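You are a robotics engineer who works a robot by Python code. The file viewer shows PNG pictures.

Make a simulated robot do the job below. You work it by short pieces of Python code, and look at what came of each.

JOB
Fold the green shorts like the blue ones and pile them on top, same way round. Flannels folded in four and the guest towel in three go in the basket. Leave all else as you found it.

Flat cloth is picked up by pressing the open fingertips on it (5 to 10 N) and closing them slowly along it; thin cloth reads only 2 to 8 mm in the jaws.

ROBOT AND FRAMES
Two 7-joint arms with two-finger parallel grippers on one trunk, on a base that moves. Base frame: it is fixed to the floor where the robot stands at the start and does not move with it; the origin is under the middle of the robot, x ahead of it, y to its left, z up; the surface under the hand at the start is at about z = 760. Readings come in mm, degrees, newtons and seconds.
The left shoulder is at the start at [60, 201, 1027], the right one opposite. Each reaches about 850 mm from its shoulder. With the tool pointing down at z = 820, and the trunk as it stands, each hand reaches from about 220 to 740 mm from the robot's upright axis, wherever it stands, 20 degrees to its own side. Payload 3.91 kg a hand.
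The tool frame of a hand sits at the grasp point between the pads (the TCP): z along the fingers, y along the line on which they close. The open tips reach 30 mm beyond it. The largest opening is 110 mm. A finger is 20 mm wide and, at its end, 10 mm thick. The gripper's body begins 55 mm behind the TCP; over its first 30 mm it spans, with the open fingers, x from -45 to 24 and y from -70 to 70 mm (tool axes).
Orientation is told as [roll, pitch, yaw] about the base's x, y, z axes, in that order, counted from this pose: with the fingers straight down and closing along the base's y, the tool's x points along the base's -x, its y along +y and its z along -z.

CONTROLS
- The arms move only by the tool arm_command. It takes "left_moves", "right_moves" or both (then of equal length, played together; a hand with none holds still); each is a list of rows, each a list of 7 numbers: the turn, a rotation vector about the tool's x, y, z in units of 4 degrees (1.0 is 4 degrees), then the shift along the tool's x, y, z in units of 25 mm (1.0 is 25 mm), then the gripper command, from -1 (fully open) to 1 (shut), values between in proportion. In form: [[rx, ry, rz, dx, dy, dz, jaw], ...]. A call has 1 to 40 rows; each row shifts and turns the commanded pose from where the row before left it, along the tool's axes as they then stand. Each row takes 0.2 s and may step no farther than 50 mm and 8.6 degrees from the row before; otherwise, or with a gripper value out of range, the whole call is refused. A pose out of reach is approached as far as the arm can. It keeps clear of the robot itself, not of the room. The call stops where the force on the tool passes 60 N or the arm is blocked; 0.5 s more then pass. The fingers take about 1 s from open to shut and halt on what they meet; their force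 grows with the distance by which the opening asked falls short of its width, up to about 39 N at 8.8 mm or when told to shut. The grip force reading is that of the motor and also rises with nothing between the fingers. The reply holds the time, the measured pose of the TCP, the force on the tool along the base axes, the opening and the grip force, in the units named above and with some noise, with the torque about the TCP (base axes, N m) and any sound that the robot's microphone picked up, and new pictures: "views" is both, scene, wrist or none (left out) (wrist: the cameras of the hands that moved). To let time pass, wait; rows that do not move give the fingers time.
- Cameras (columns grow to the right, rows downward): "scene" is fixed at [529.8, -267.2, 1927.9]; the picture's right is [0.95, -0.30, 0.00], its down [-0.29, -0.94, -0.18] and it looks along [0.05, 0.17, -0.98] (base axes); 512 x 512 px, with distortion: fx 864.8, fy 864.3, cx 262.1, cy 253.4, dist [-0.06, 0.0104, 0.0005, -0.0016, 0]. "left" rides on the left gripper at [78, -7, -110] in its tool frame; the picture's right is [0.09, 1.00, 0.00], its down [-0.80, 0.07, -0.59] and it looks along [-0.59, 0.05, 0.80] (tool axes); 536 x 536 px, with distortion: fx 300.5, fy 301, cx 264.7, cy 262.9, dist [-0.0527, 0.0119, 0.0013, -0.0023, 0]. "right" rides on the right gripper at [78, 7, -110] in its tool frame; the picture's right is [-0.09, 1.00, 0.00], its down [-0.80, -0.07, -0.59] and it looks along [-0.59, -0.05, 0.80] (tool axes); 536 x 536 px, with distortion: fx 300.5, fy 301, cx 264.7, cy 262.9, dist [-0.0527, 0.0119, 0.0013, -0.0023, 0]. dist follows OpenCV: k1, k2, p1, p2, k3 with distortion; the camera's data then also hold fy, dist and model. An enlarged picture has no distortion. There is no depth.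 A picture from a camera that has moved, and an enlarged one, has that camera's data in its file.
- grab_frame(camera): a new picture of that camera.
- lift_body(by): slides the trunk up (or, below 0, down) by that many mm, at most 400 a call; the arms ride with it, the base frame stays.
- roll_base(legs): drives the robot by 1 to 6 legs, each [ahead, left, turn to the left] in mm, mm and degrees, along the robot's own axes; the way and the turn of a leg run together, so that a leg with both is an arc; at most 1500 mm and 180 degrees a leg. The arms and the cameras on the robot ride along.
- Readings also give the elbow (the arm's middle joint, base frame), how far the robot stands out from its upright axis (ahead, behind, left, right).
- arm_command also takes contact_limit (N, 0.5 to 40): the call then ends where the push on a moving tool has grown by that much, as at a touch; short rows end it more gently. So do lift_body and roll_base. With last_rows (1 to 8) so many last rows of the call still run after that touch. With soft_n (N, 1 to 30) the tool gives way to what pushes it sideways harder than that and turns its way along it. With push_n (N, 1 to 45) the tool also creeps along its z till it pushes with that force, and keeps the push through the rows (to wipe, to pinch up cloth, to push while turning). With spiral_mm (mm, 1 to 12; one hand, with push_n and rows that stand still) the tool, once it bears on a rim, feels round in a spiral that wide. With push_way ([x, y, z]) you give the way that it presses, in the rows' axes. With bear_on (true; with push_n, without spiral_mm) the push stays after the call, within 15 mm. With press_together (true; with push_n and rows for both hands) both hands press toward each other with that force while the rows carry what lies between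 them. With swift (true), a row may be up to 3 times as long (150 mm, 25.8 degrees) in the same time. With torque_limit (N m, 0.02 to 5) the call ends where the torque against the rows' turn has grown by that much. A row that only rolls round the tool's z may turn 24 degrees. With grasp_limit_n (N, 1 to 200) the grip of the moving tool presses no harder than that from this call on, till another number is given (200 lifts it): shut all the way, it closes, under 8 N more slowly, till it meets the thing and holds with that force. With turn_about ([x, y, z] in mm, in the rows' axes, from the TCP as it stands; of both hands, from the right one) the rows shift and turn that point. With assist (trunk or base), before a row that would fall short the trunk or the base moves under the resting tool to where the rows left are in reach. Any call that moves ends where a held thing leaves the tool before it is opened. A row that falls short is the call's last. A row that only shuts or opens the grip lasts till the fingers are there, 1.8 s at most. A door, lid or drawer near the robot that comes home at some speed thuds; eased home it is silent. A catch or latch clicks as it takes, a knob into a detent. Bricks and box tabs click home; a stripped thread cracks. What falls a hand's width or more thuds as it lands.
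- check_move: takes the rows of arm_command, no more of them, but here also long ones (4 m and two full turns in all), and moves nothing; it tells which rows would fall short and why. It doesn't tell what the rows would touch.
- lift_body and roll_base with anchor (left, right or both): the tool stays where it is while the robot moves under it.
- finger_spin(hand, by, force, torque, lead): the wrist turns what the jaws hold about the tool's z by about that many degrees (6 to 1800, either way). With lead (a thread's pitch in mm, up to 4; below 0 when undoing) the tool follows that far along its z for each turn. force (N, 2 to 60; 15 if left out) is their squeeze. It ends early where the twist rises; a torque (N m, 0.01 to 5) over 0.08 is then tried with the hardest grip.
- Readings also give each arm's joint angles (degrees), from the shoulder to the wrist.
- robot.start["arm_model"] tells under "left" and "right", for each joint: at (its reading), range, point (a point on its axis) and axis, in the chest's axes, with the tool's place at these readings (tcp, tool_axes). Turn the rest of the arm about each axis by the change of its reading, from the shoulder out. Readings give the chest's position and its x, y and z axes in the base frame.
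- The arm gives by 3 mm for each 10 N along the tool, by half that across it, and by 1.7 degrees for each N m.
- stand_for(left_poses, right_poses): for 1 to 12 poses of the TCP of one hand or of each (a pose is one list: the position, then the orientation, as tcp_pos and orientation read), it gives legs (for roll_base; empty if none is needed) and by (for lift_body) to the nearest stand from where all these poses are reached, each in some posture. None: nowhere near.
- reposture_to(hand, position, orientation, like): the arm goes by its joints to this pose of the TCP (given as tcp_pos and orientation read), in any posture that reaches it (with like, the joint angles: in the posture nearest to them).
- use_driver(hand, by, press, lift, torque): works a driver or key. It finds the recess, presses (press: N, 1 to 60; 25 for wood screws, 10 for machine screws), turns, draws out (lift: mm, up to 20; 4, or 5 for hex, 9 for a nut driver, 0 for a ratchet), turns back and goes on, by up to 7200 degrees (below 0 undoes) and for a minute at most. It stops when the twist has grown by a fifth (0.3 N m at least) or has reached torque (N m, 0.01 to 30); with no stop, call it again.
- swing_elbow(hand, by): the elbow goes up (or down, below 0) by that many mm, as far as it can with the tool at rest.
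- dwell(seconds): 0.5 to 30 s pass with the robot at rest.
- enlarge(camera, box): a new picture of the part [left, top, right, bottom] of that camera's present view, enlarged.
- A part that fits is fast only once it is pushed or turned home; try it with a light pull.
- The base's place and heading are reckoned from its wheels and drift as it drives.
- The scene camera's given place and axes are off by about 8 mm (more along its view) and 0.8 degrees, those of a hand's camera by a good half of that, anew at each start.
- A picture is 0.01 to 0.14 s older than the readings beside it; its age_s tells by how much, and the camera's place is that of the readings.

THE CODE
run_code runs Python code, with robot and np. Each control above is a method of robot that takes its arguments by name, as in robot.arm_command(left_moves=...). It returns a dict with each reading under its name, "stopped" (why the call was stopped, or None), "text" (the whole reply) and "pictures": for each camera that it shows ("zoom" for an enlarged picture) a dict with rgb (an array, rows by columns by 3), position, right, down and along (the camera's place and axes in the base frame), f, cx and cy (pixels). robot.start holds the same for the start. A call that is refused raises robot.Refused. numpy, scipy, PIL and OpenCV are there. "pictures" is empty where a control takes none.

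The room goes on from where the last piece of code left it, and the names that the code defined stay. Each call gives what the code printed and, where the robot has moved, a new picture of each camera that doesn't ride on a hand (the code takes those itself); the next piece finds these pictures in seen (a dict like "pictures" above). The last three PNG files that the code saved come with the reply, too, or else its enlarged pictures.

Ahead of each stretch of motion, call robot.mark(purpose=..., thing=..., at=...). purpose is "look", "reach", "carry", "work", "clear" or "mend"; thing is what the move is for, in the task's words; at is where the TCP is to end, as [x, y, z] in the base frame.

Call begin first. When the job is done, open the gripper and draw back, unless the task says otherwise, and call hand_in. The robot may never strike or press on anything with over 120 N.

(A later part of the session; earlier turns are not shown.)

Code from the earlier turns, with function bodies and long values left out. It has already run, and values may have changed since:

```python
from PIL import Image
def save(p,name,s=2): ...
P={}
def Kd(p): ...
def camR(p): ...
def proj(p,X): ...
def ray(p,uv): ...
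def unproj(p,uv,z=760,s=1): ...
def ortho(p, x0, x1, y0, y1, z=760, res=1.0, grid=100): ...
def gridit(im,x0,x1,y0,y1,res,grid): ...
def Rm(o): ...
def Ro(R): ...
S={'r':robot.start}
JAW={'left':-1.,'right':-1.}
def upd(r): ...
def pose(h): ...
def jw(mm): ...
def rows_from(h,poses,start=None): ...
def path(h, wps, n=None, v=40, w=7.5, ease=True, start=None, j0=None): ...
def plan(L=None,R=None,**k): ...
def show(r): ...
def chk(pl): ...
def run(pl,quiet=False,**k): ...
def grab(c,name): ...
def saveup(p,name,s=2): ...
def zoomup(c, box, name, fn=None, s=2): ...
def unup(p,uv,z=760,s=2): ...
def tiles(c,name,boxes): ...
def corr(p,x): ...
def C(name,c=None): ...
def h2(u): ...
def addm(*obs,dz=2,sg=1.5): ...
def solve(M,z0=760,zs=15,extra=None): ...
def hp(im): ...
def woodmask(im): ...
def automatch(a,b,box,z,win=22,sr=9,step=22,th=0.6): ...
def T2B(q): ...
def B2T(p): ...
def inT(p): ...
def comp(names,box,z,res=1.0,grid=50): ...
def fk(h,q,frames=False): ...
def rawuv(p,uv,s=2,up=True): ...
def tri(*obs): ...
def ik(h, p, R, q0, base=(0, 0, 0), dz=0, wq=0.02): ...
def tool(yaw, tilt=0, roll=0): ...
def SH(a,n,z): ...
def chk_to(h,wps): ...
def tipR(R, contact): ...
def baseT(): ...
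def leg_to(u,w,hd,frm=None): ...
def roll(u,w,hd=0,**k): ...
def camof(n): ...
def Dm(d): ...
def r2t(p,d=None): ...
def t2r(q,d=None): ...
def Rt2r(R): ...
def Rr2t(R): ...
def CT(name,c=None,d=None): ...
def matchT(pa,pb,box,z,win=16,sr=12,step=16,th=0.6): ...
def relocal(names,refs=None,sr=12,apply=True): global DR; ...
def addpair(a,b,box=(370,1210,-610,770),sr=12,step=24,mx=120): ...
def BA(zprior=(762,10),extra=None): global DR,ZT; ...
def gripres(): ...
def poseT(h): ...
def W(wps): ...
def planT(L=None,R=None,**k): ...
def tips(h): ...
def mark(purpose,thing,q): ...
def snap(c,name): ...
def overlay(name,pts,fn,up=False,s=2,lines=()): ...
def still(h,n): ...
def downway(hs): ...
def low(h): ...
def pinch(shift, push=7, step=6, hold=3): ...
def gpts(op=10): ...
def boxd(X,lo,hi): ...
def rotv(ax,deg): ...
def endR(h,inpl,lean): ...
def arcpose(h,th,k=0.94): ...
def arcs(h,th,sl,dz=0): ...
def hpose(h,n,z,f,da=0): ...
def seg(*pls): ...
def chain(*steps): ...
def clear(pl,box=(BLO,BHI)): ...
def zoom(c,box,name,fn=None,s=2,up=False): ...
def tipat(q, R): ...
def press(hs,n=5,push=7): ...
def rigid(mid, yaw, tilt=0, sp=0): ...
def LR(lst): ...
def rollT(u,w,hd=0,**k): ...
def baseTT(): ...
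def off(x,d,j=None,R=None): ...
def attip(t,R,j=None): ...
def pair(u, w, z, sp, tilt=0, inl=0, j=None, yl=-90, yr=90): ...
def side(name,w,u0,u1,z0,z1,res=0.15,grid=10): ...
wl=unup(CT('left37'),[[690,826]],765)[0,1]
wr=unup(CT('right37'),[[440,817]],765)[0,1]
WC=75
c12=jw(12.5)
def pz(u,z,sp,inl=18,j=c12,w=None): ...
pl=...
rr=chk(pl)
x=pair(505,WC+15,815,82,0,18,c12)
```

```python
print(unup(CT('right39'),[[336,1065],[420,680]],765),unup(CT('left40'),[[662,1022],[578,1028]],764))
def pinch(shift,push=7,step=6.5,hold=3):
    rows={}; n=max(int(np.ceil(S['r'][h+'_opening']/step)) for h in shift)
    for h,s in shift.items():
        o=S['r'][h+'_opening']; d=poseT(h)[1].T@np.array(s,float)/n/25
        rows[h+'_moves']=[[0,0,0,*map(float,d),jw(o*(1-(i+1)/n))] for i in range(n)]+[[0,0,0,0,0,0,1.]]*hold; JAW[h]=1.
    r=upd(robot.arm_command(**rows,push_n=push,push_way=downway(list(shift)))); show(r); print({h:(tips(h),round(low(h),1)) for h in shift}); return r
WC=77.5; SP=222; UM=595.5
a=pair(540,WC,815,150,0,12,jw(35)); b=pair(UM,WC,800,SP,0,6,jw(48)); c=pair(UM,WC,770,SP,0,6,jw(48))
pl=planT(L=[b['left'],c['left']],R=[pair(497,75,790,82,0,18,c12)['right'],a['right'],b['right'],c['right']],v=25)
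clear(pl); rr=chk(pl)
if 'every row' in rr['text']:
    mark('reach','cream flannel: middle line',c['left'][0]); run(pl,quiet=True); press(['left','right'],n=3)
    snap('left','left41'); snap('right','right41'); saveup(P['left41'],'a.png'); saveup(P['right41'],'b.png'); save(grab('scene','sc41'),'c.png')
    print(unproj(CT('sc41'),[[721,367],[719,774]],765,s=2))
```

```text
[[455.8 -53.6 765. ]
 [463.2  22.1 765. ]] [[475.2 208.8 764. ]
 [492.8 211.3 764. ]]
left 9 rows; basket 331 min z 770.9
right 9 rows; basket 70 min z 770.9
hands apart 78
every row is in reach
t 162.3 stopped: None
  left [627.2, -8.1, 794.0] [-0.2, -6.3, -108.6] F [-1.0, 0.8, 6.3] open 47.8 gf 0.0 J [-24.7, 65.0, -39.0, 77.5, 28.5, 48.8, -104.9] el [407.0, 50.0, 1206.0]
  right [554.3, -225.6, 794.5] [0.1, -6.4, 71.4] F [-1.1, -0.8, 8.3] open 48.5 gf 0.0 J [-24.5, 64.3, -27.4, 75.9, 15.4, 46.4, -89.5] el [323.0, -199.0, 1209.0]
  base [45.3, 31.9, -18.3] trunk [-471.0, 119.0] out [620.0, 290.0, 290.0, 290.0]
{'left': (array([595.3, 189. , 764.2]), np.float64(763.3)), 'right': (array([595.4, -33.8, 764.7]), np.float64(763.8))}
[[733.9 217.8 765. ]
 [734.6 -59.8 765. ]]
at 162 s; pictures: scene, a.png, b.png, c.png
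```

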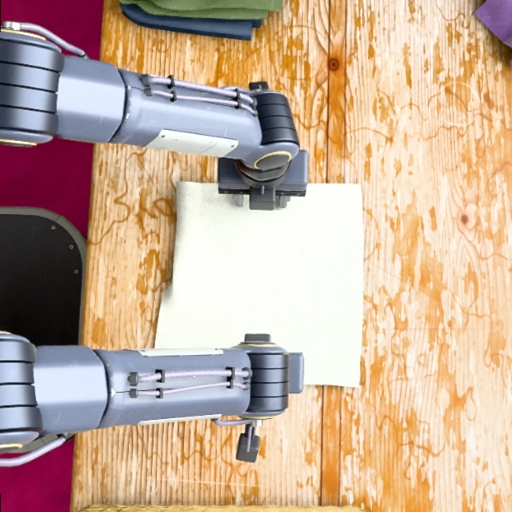

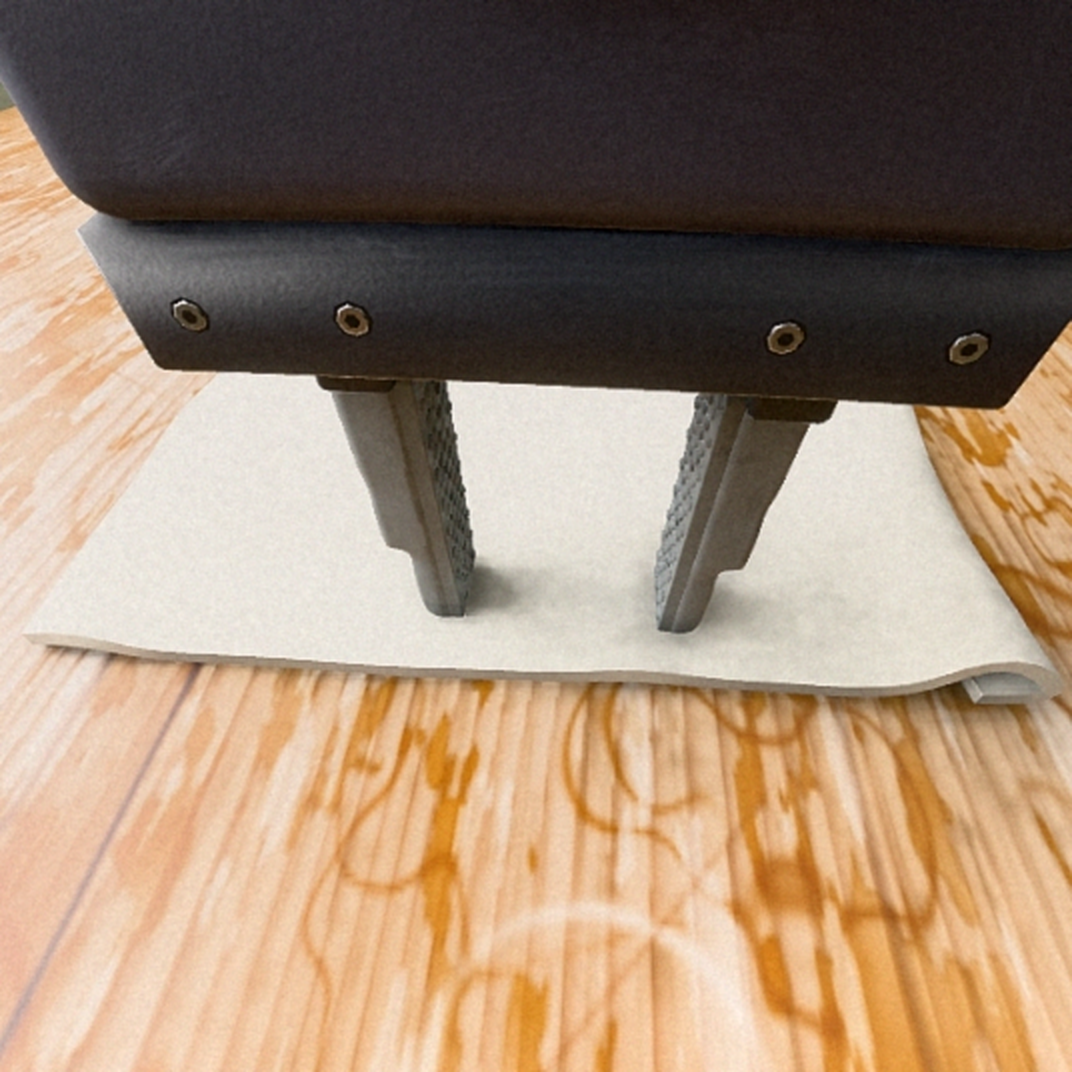

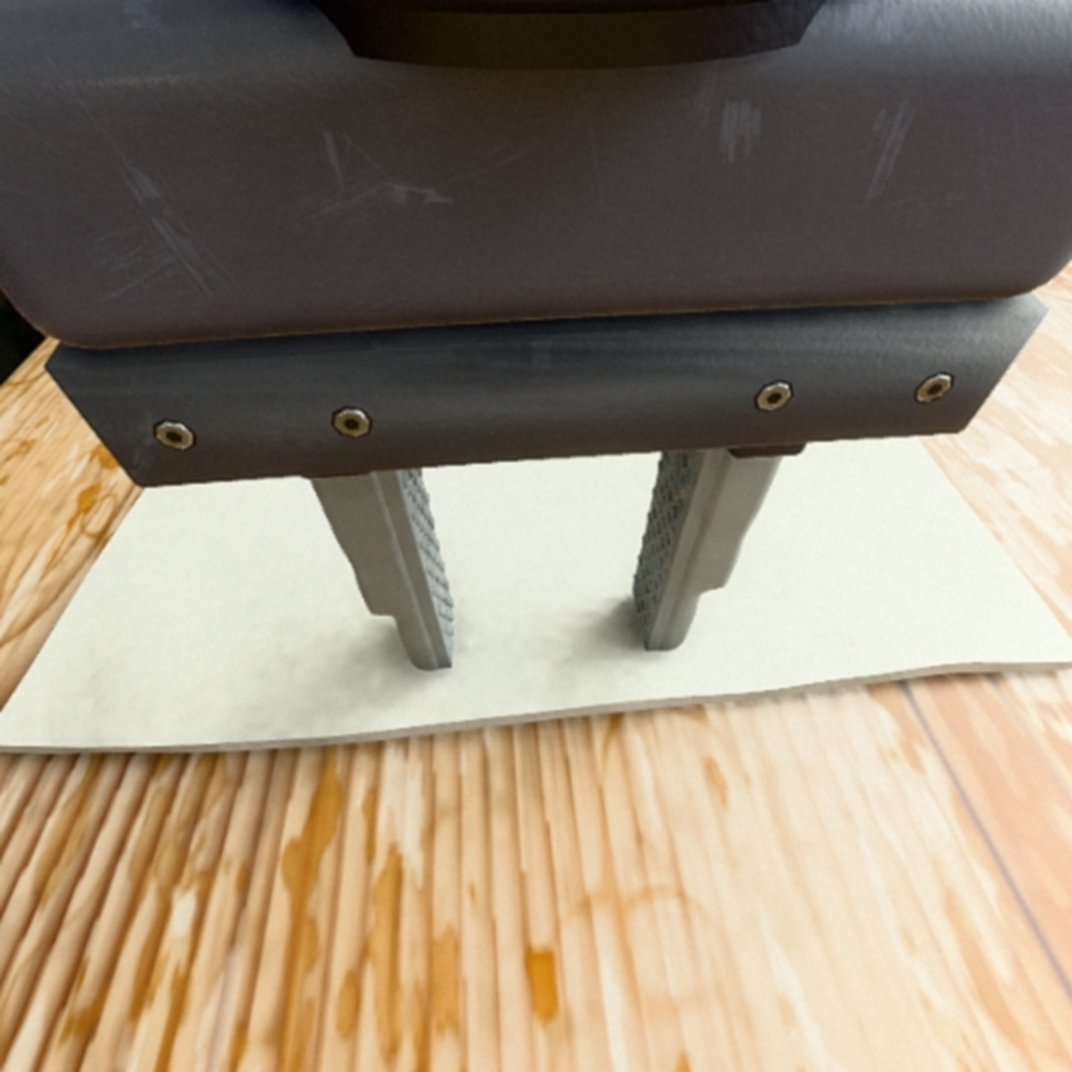

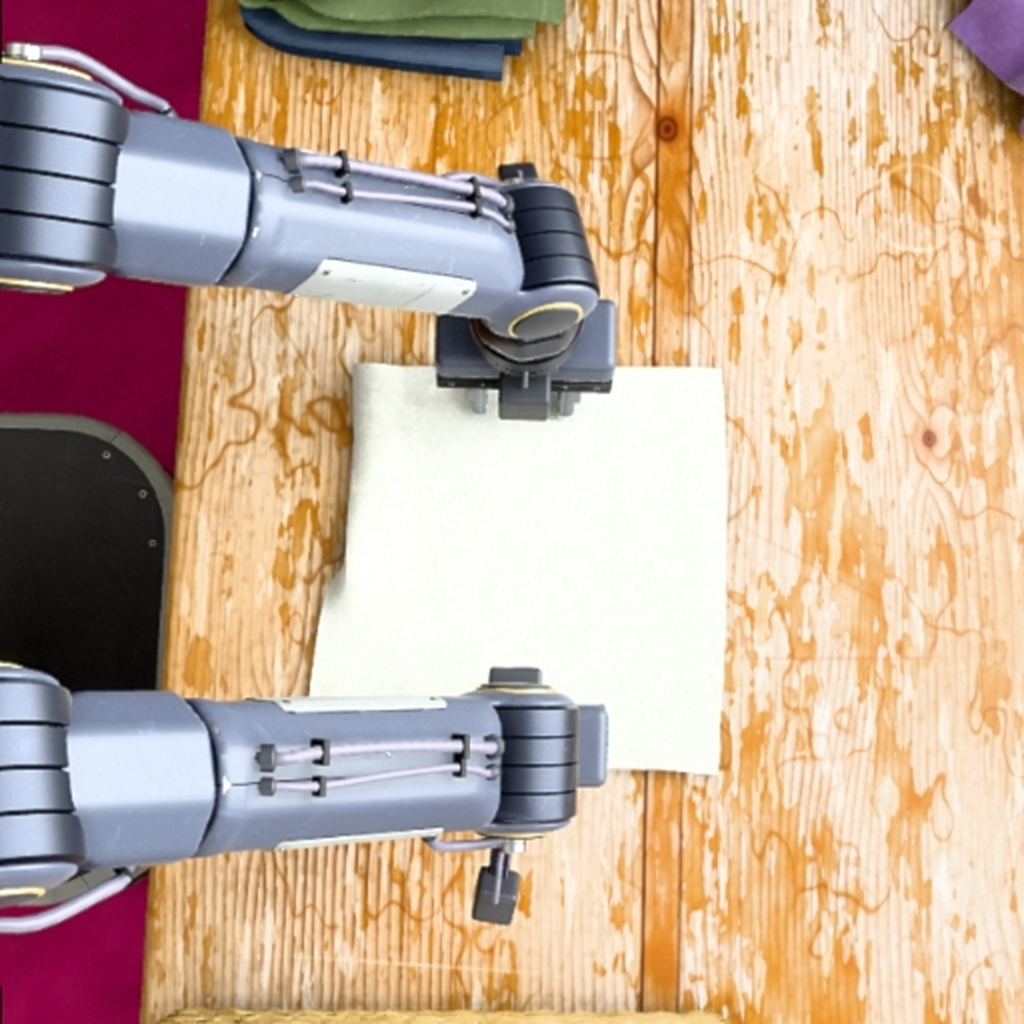

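```python
mark('work','cream flannel: fold in half',c['left'][0])
pinch({'left':[10,0,0],'right':[10,0,0]})
wps=[pair(625,WC,840,SP+1,0,6),pair(690,WC,925,SP+1,12,6)]
pl=planT(*LR(wps),v=28); r=run(pl)
snap('left','left42'); snap('right','right42'); saveup(P['left42'],'a.png'); saveup(P['right42'],'b.png'); save(grab('scene','sc42'),'c.png')
```

```text
t 164.8 stopped: None
  left [636.6, -11.1, 793.7] [-0.3, -6.2, -108.5] F [-2.0, 2.0, 8.0] open 4.4 gf 32.5 J [-24.0, 66.1, -38.9, 74.5, 28.1, 50.5, -103.9] el [411.0, 49.0, 1199.0]
  right [562.9, -227.9, 794.7] [0.1, -6.0, 71.6] F [-1.5, 0.3, 6.2] open 7.5 gf 4.1 J [-24.0, 65.4, -27.5, 73.2, 14.9, 48.1, -89.1] el [327.0, -199.0, 1203.0]
  base [45.3, 32.0, -18.3] trunk [-471.0, 119.0] out [630.0, 290.0, 290.0, 290.0]
{'left': (array([605.2, 189.1, 763.9]), np.float64(763.0)), 'right': (array([604.3, -33.5, 764.9]), np.float64(764.0))}
t 166.8 stopped: None
  left [710.9, -36.8, 951.3] [11.9, -5.7, -109.6] F [-0.5, 0.9, 0.0] open 4.2 gf 31.6 J [-27.6, 57.4, -43.4, 59.8, 23.8, 61.1, -98.3] el [386.0, 68.0, 1243.0]
  right [637.9, -254.8, 952.2] [-12.1, -6.0, 72.5] F [0.6, -0.2, -0.8] open 4.1 gf 38.2 J [-27.4, 57.1, -31.3, 58.0, 11.8, 59.7, -86.1] el [297.0, -199.0, 1244.0]
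  base [45.3, 31.9, -18.3] trunk [-471.0, 119.0] out [700.0, 290.0, 300.0, 300.0]
at 169 s; pictures: scene, a.png, b.png, c.png
```

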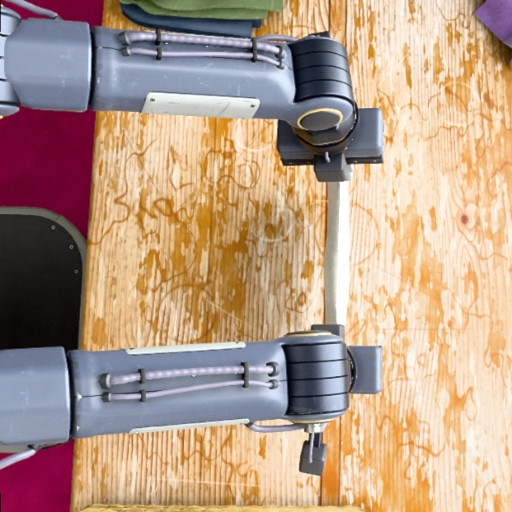

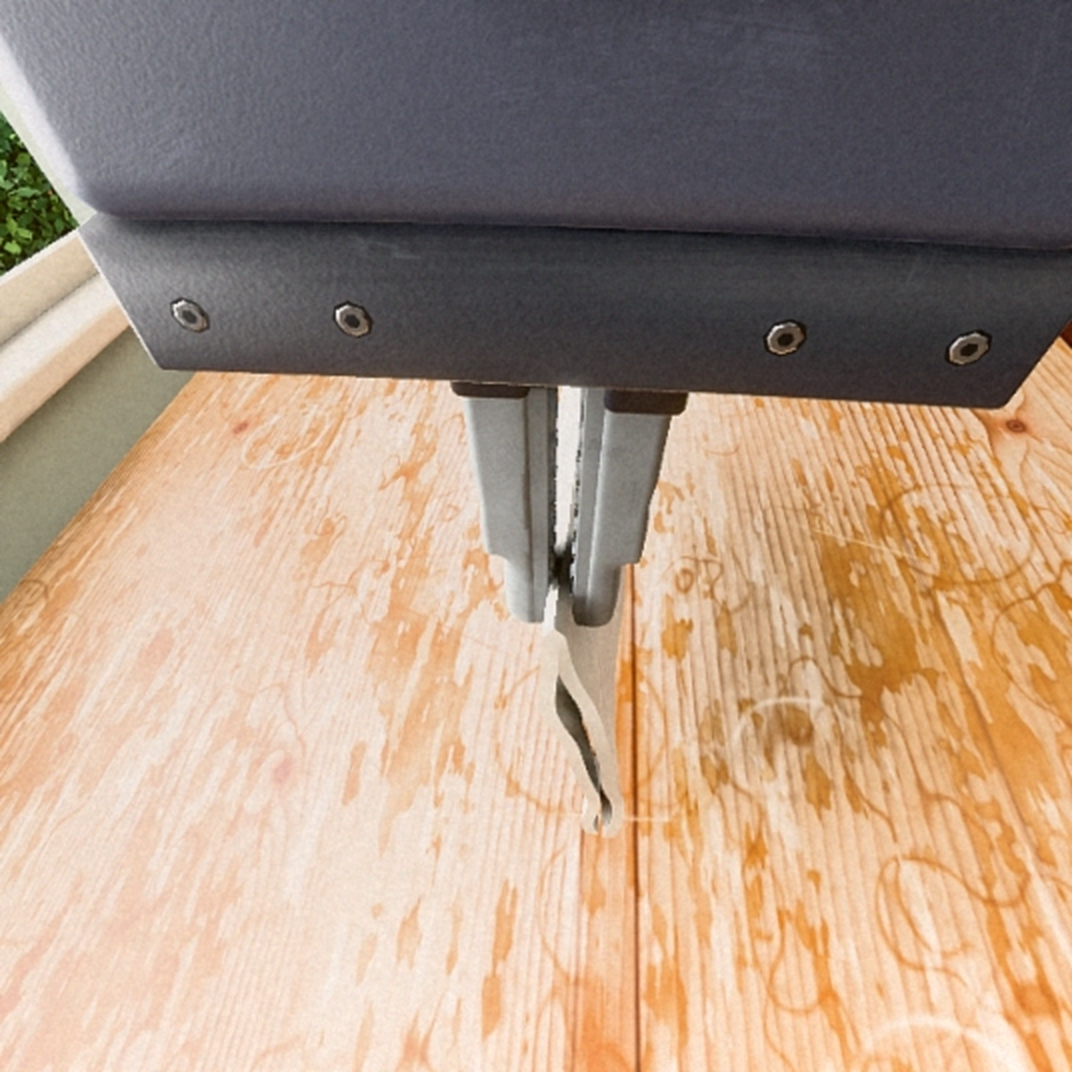

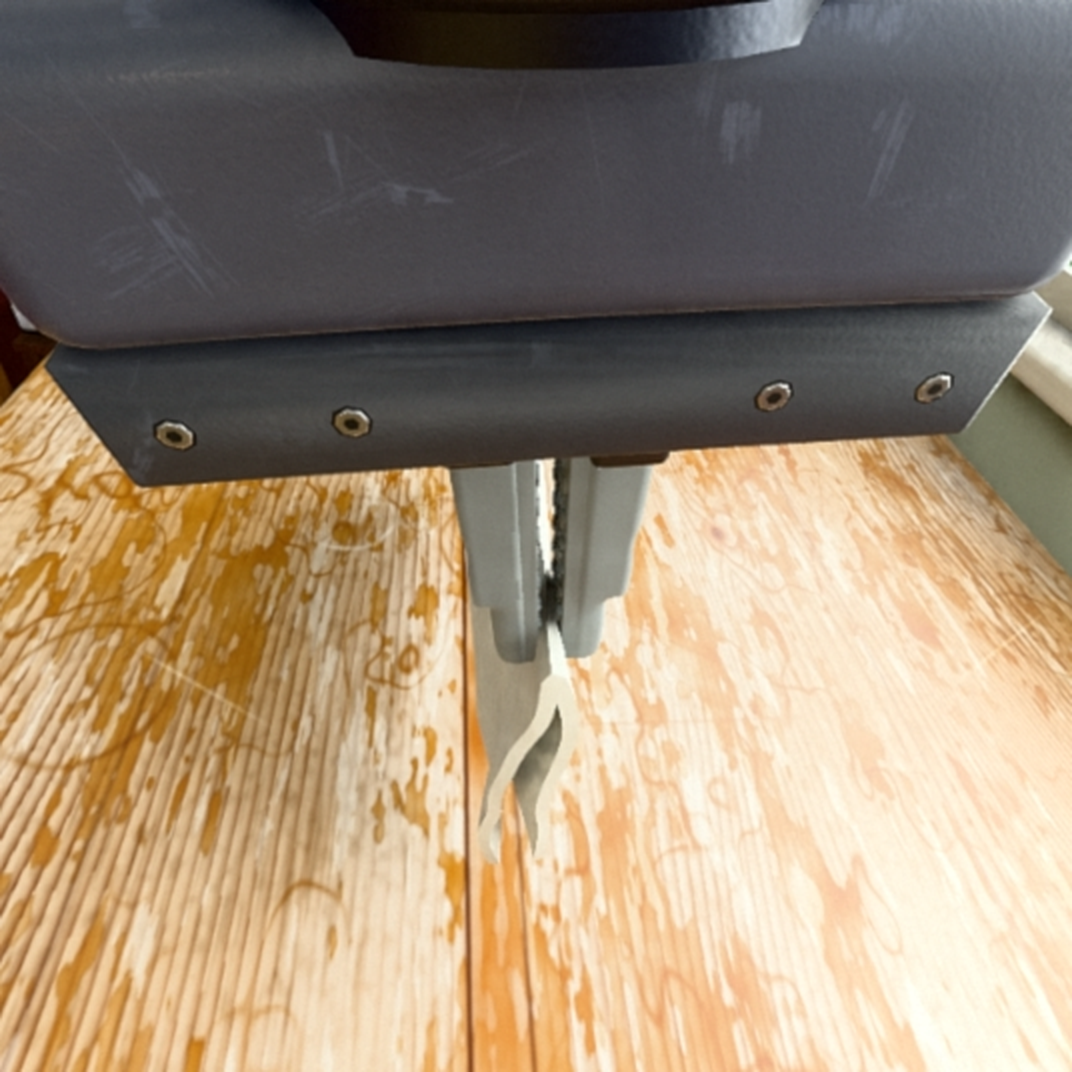

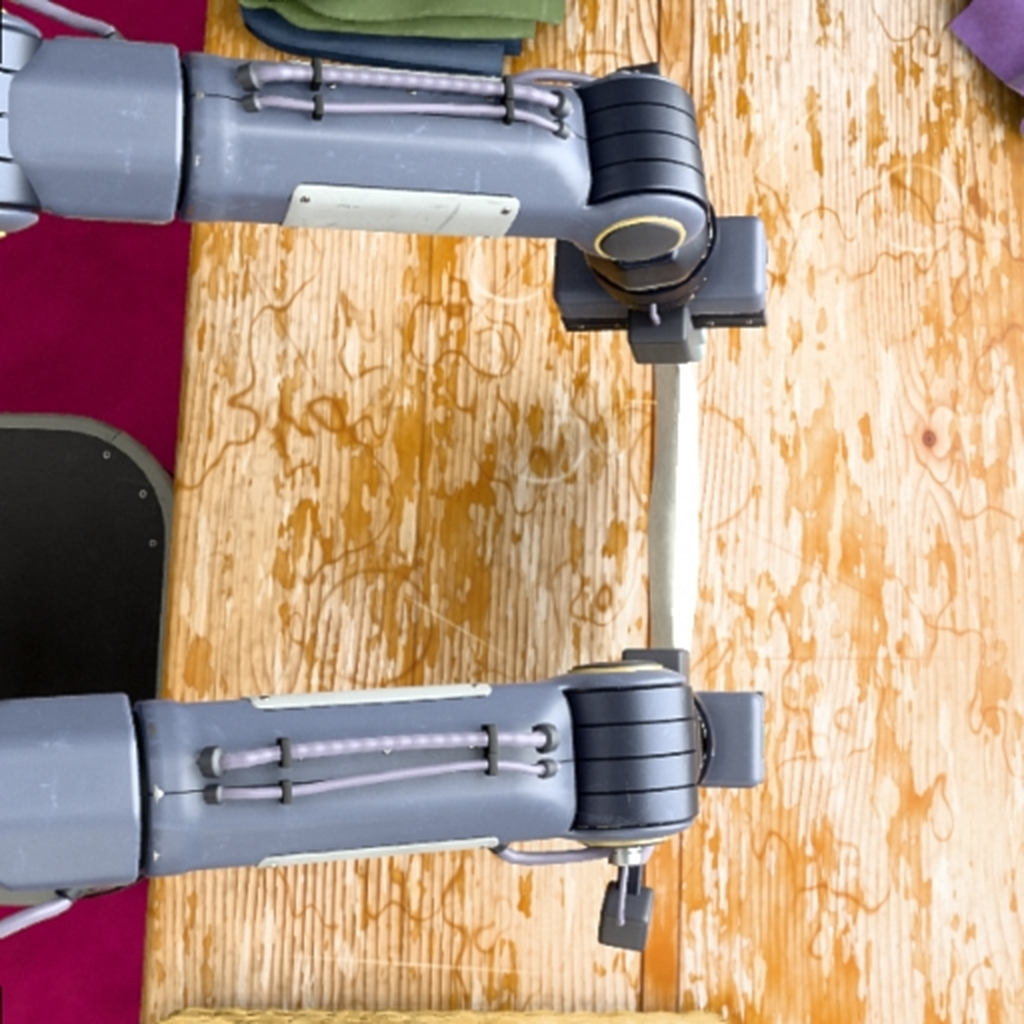

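```python
print(poseT('left')); print(poseT('right'))
print(tips('left'),tips('right'))
print(baseTT())
print(list(P.keys())[-20:])
```

```text
(array([683.9, 191.6, 951.3]), array([[ 0. ,  1. ,  0.2],
       [ 1. ,  0. , -0.1],
       [-0.1,  0.2, -1. ]]))
(array([684. , -38.3, 952.2]), array([[ 0. , -1. ,  0.2],
       [-1. ,  0. ,  0.1],
       [-0.1, -0.2, -1. ]]))
[690.1 188.6 922.1] [690.2 -35.1 923. ]
[31.  45.3  0.2]
['sc36', 'left37', 'right37', 'sc37', 'zl37', 'zr37', 'zl38', 'zr38', 'zs38', 'left39', 'right39', 'left40', 'right40', 'zs40', 'left41', 'right41', 'sc41', 'left42', 'right42', 'sc42']
at 169 s; pictures: none, as the robot has not moved
```

```python
snap('left','left43'); snap('right','right43'); 
try:
    snap('scene','sc43')
except Exception as e: print(e)
saveup(P['left43'],'a.png',2); saveup(P['right43'],'b.png',2); save(P['sc43'],'c.png',2)
```

```text
at 169 s; pictures: a.png, b.png, c.png
```

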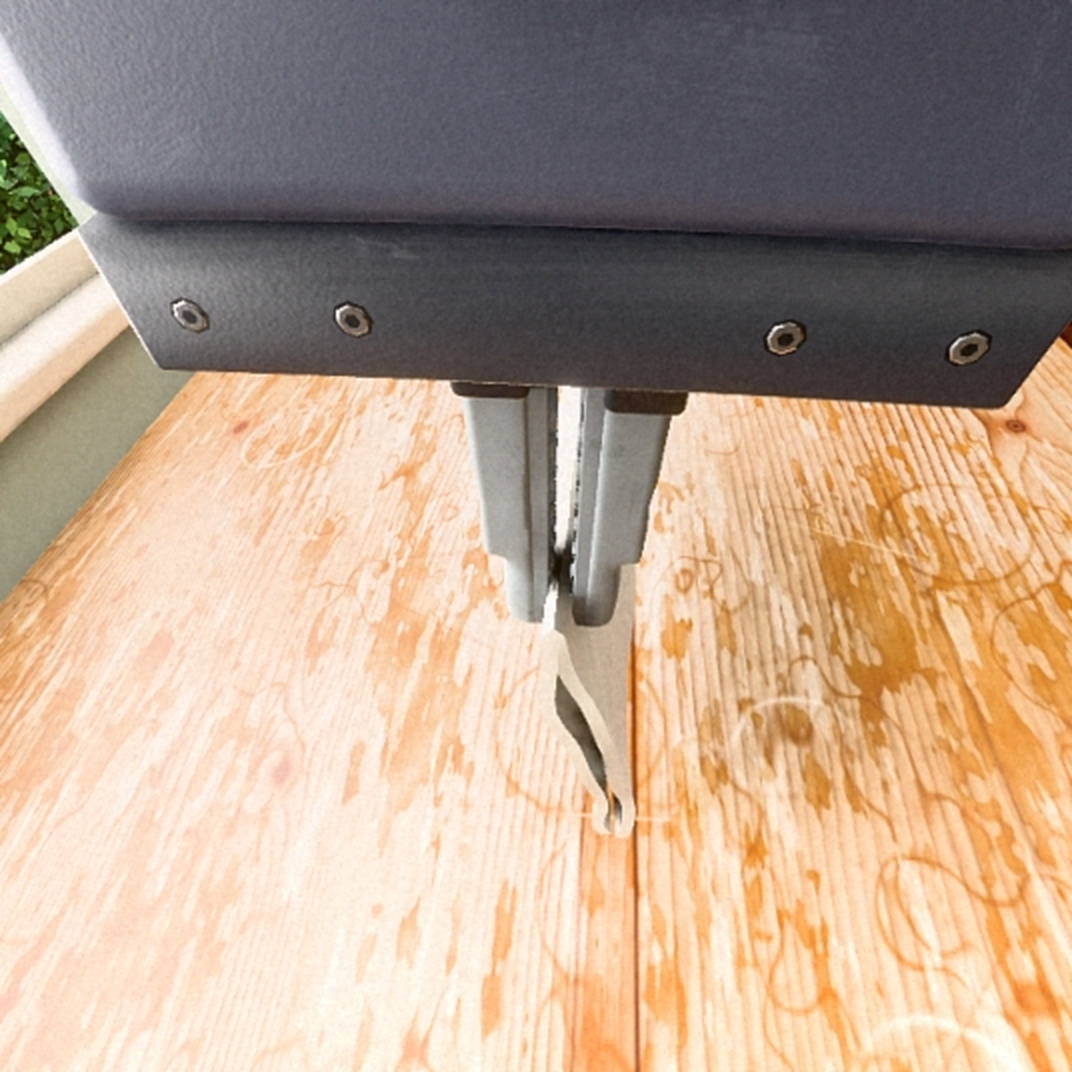

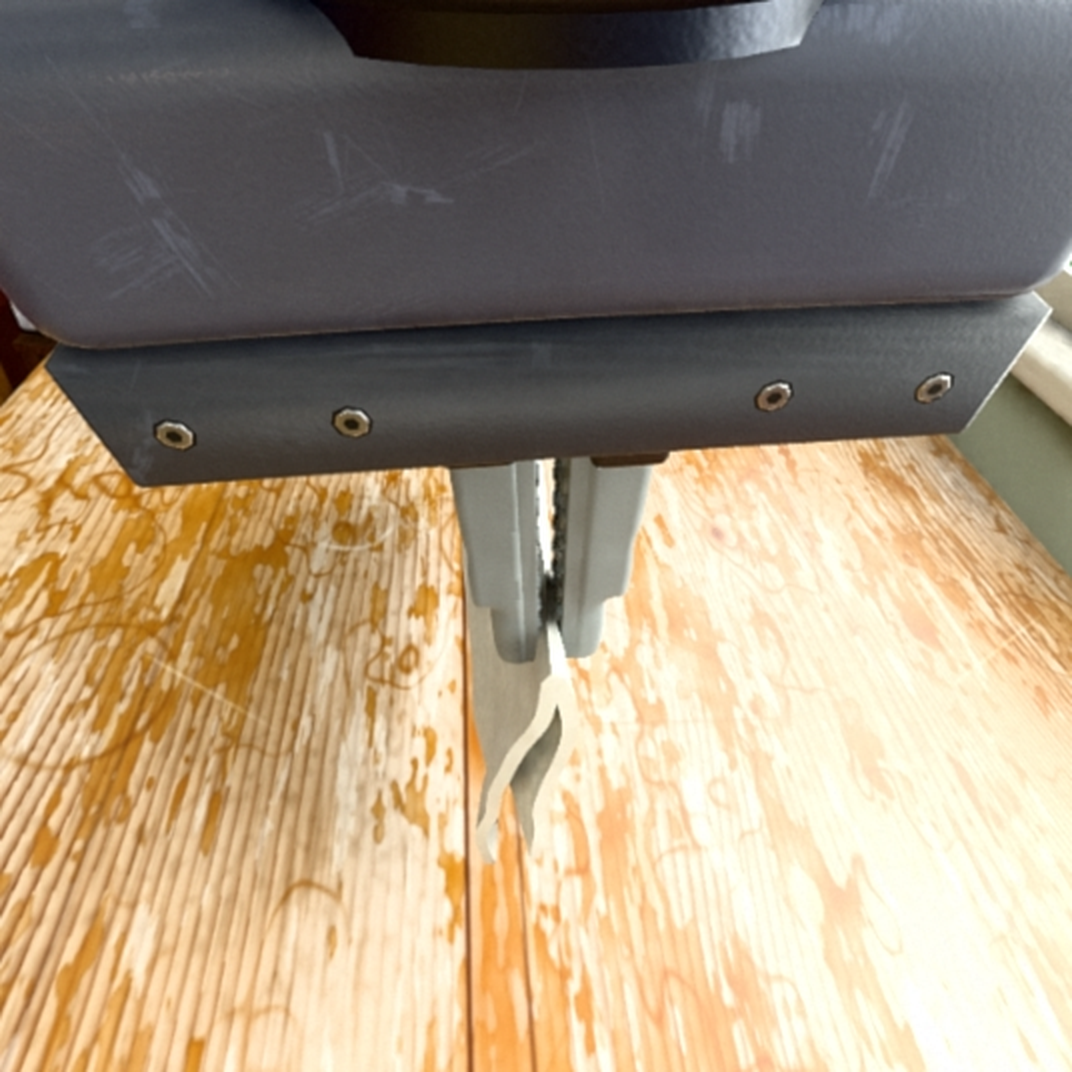

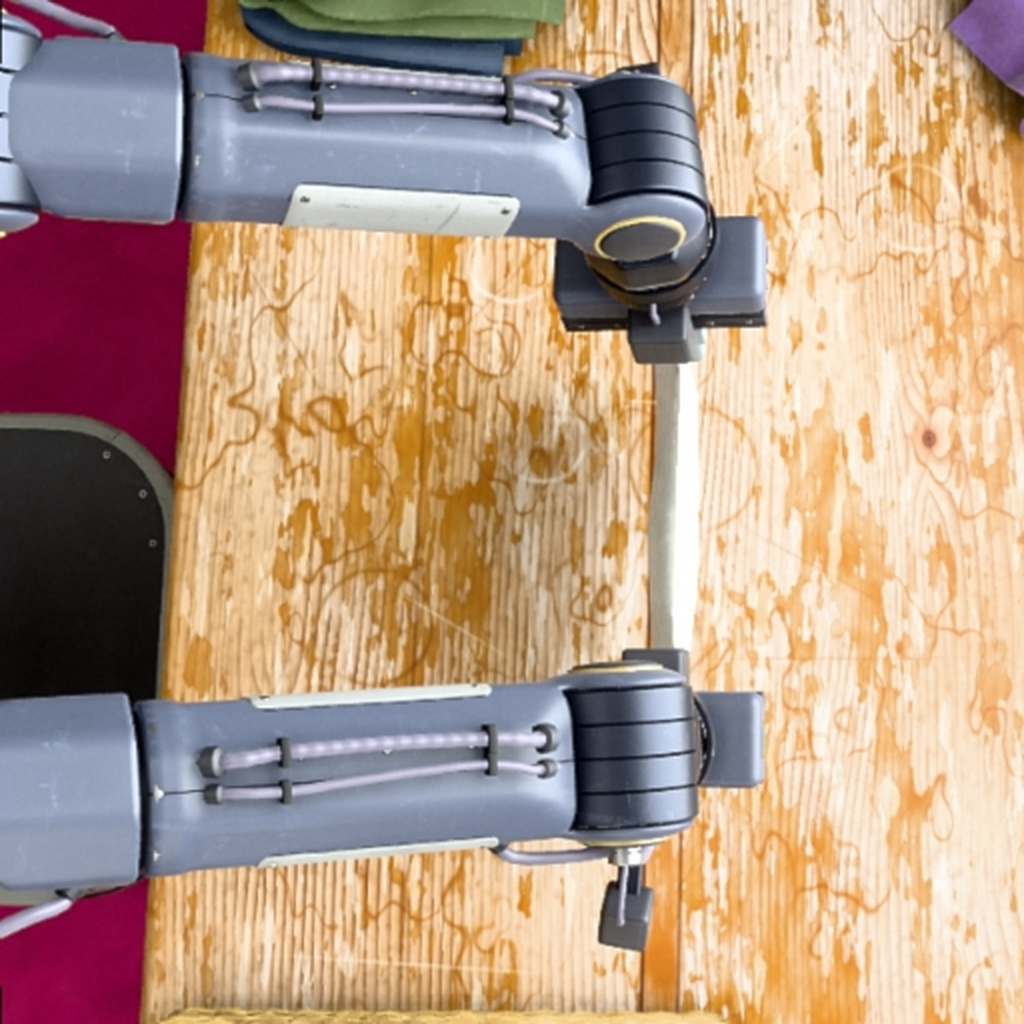

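```python
WC=77.0; SP=223
wp=LR([pair(712,WC,890,SP,24,6),pair(670,WC,845,SP,36,6),pair(605,WC,802,SP,45,6),pair(545,WC,781,SP,48,6)])
print(type(wp))
pl=planT(*wp,v=22) if isinstance(wp,(tuple,list)) else planT(**wp,v=22)
clear(pl); print(chk(pl)['text'][:600])
for h in pl:
    for p,R,j in pl[h]:
        print(h,np.round(r2t(p)+Rr2t(R)@np.array([0,0,30])))
```

```text
<class 'tuple'>
left 13 rows; basket 361 min z 774.2
right 13 rows; basket 44 min z 774.2
hands apart 151
every row is in reach
every row is in reach
left [698. 189. 914.]
left [709. 189. 897.]
left [710. 189. 881.]
left [697. 189. 866.]
left [679. 189. 852.]
left [663. 189. 839.]
left [646. 189. 826.]
left [629. 189. 815.]
left [611. 188. 805.]
left [592. 189. 796.]
left [572. 189. 789.]
left [553. 189. 783.]
left [545. 189. 781.]
right [698. -35. 915.]
right [709. -35. 898.]
right [711. -34. 881.]
right [698. -35. 866.]
right [679. -34. 852.]
right [663. -34. 839.]
right [646. -35. 826.]
right [629. -34. 815.]
right [611. -35. 805.]
right [592. -35. 796.]
right [572. -34. 789.]
right [553. -34. 783.]
right [545. -34. 781.]
at 169 s; pictures: scene
```

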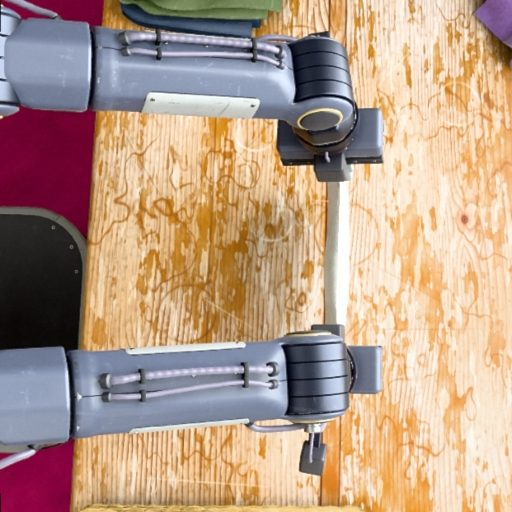

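```python
mark('work','cream flannel',[545,WC,800])
r=run(pl)
snap('left','left44'); snap('right','right44'); snap('scene','sc44')
saveup(P['left44'],'a.png',2); saveup(P['right44'],'b.png',2); save(P['sc44'],'c.png',2)
```

```text
t 171.5 stopped: None
  left [558.3, 14.6, 800.5] [48.1, -4.2, -113.0] F [-0.7, 0.2, 0.6] open 4.2 gf 31.4 J [1.8, 51.2, 2.3, 125.8, 11.4, -45.9, -114.5] el [440.0, 199.0, 1223.0]
  right [484.9, -202.9, 800.8] [-48.0, -4.1, 76.0] F [0.4, -0.2, -0.5] open 3.9 gf 39.3 J [-30.8, 58.3, -21.2, 123.6, 12.6, -42.1, -87.8] el [297.0, -181.0, 1244.0]
  base [45.3, 31.9, -18.3] trunk [-471.0, 119.0] out [520.0, 290.0, 350.0, 300.0]
at 173 s; pictures: scene, a.png, b.png, c.png
```

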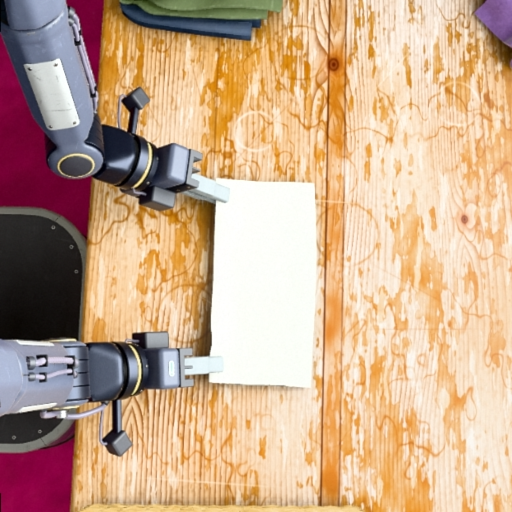

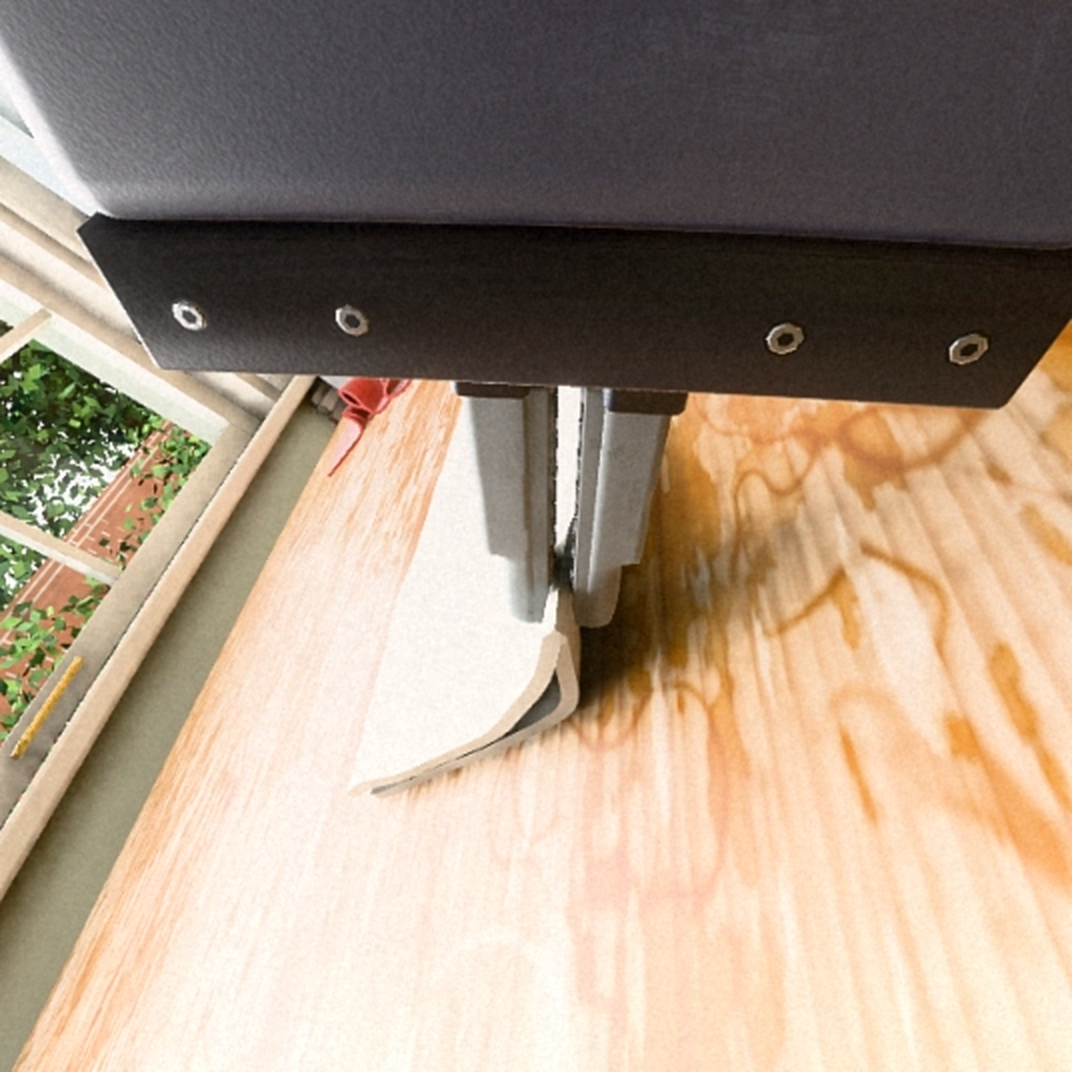

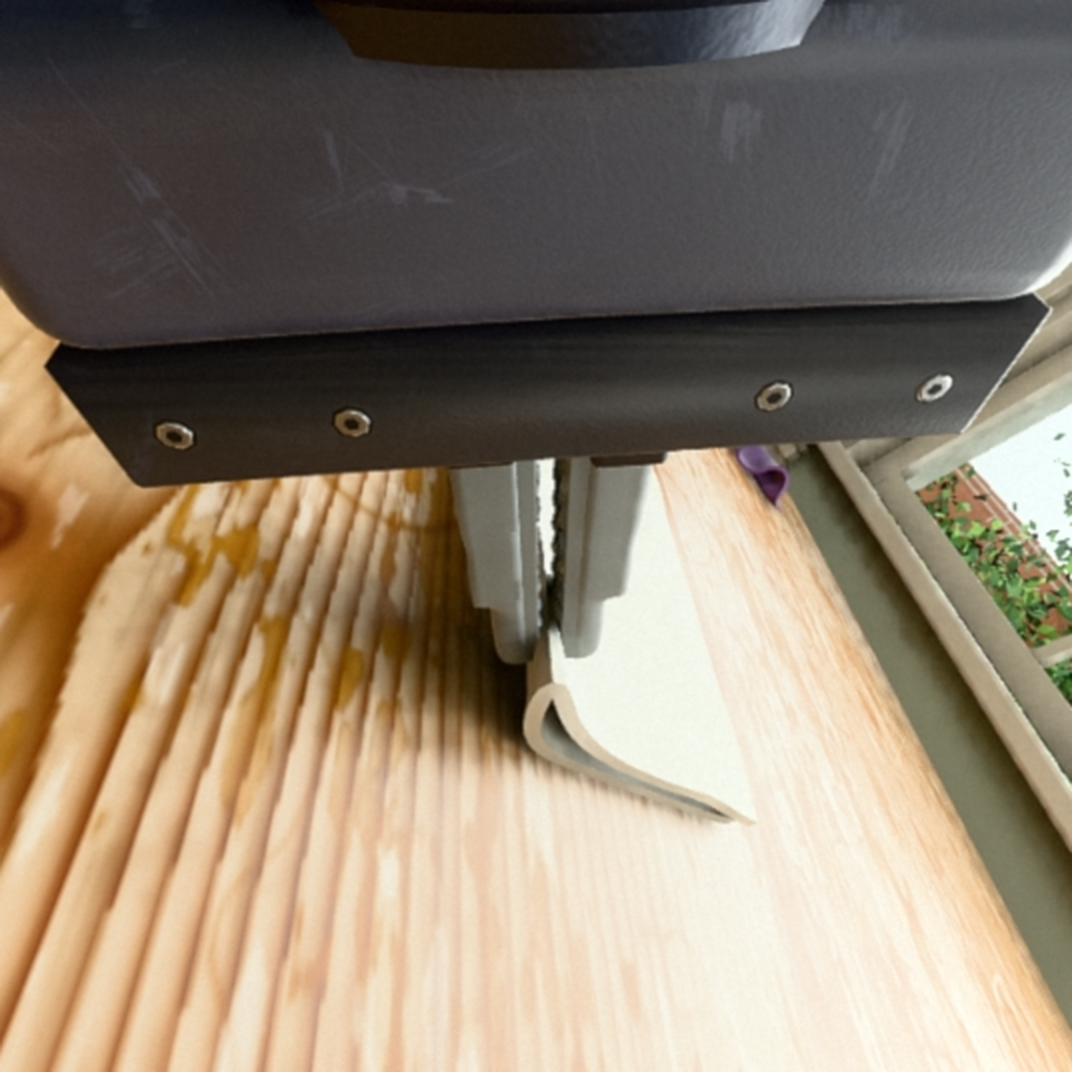

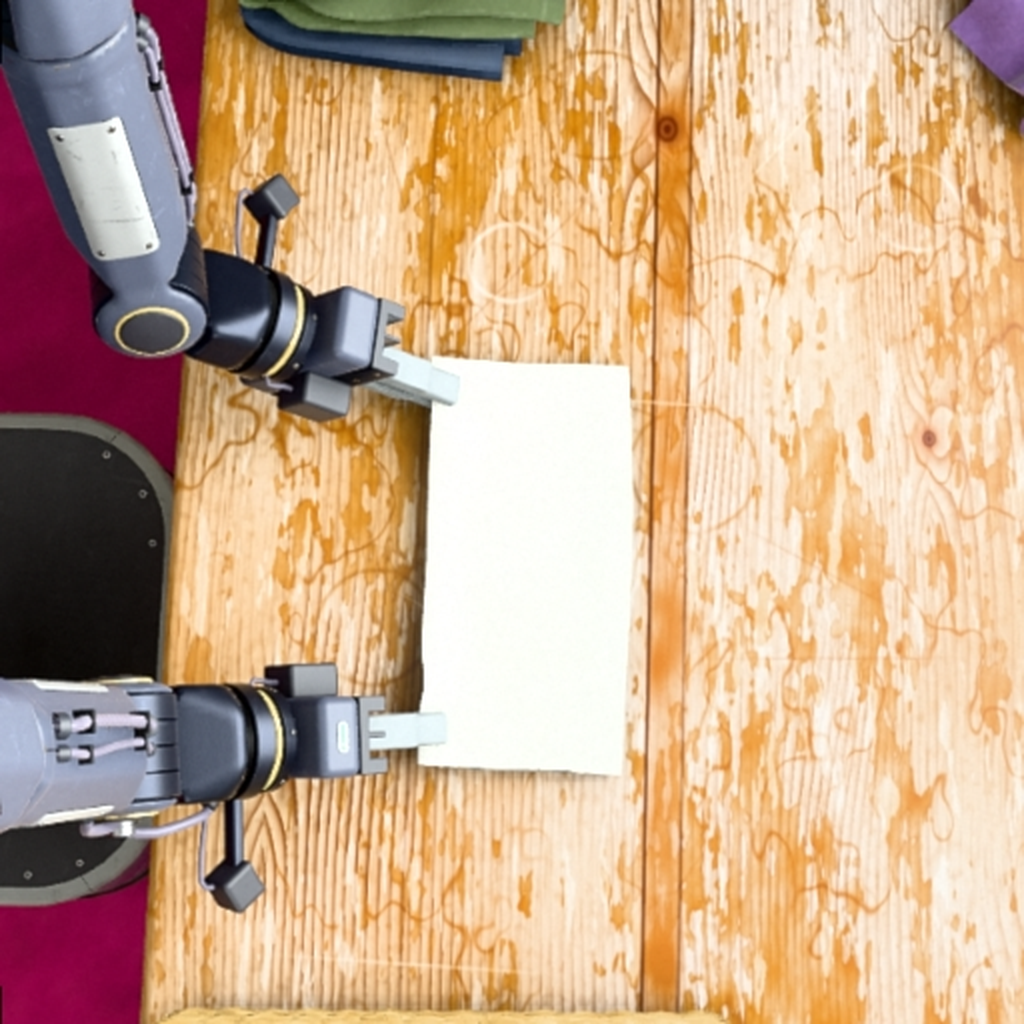

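```python
a=pair(545,WC,783,SP,48,6,j=jw(20)); b=pair(522,WC,803,SP+6,46,6,j=jw(26))
L1=[a['left']]; R1=[a['right']]
L2=[b['left'],attip([500,235,870],tool(-80,10,20),jw(40)),attip([520,290,925],tool(-70,18,10),jw(45))]
R2=[b['right'],attip([530,0,855],tool(55,0,-18),jw(45)),attip([590,60,845],tool(12,0,0),jw(55)),attip([603,71,815],tool(0),jw(55))]
pl=chain((L1,R1,dict(n=3)),(L2,R2,dict(v=28)))
clear(pl); print(chk(pl)['text'][:600])
```

```text
left 19 rows; basket 361 min z 768.8
right 19 rows; basket 43 min z 768.8
hands apart 98
every row is in reach
every row is in reach
at 173 s; pictures: scene
```

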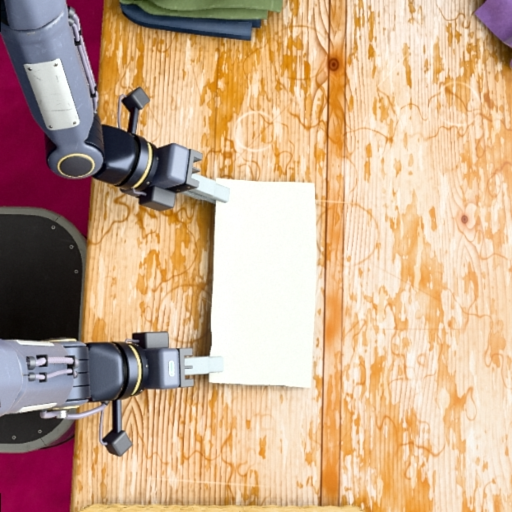

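```python
pl1={h:ps[:7] for h,ps in pl.items()}; pl2={h:ps[7:] for h,ps in pl.items()}
mark('clear','cream flannel',[505,WC,830])
r=run(pl1,quiet=True)
snap('scene','sc45')
mark('reach','cream flannel',[603,71,845])
r=run(pl2)
snap('left','left46'); snap('right','right46'); snap('scene','sc46')
saveup(P['left46'],'a.png',2); saveup(P['right46'],'b.png',2)
im=ortho(CT('sc45'),480,760,-110,270,z=768,res=0.4,grid=50); 
from PIL import Image
(im if hasattr(im,'save') else Image.fromarray(im)).save('c.png')
```

```text
t 178.7 stopped: None
  left [580.5, 117.7, 952.5] [9.9, -17.9, -88.3] F [0.3, 0.8, 0.5] open 43.4 gf 0.0 J [-39.6, 33.1, -63.5, 105.5, 39.0, 46.5, -110.9] el [296.0, 148.0, 1333.0]
  right [595.8, -125.4, 846.0] [0.1, 0.0, -18.2] F [0.3, -0.5, -0.1] open 53.9 gf 0.0 J [-51.3, 86.9, -72.6, 62.1, 58.4, 73.9, -3.8] el [315.0, -14.0, 1135.0]
  base [45.3, 31.9, -18.3] trunk [-471.0, 119.0] out [620.0, 290.0, 370.0, 300.0]
at 179 s; pictures: scene, a.png, b.png, c.png
```

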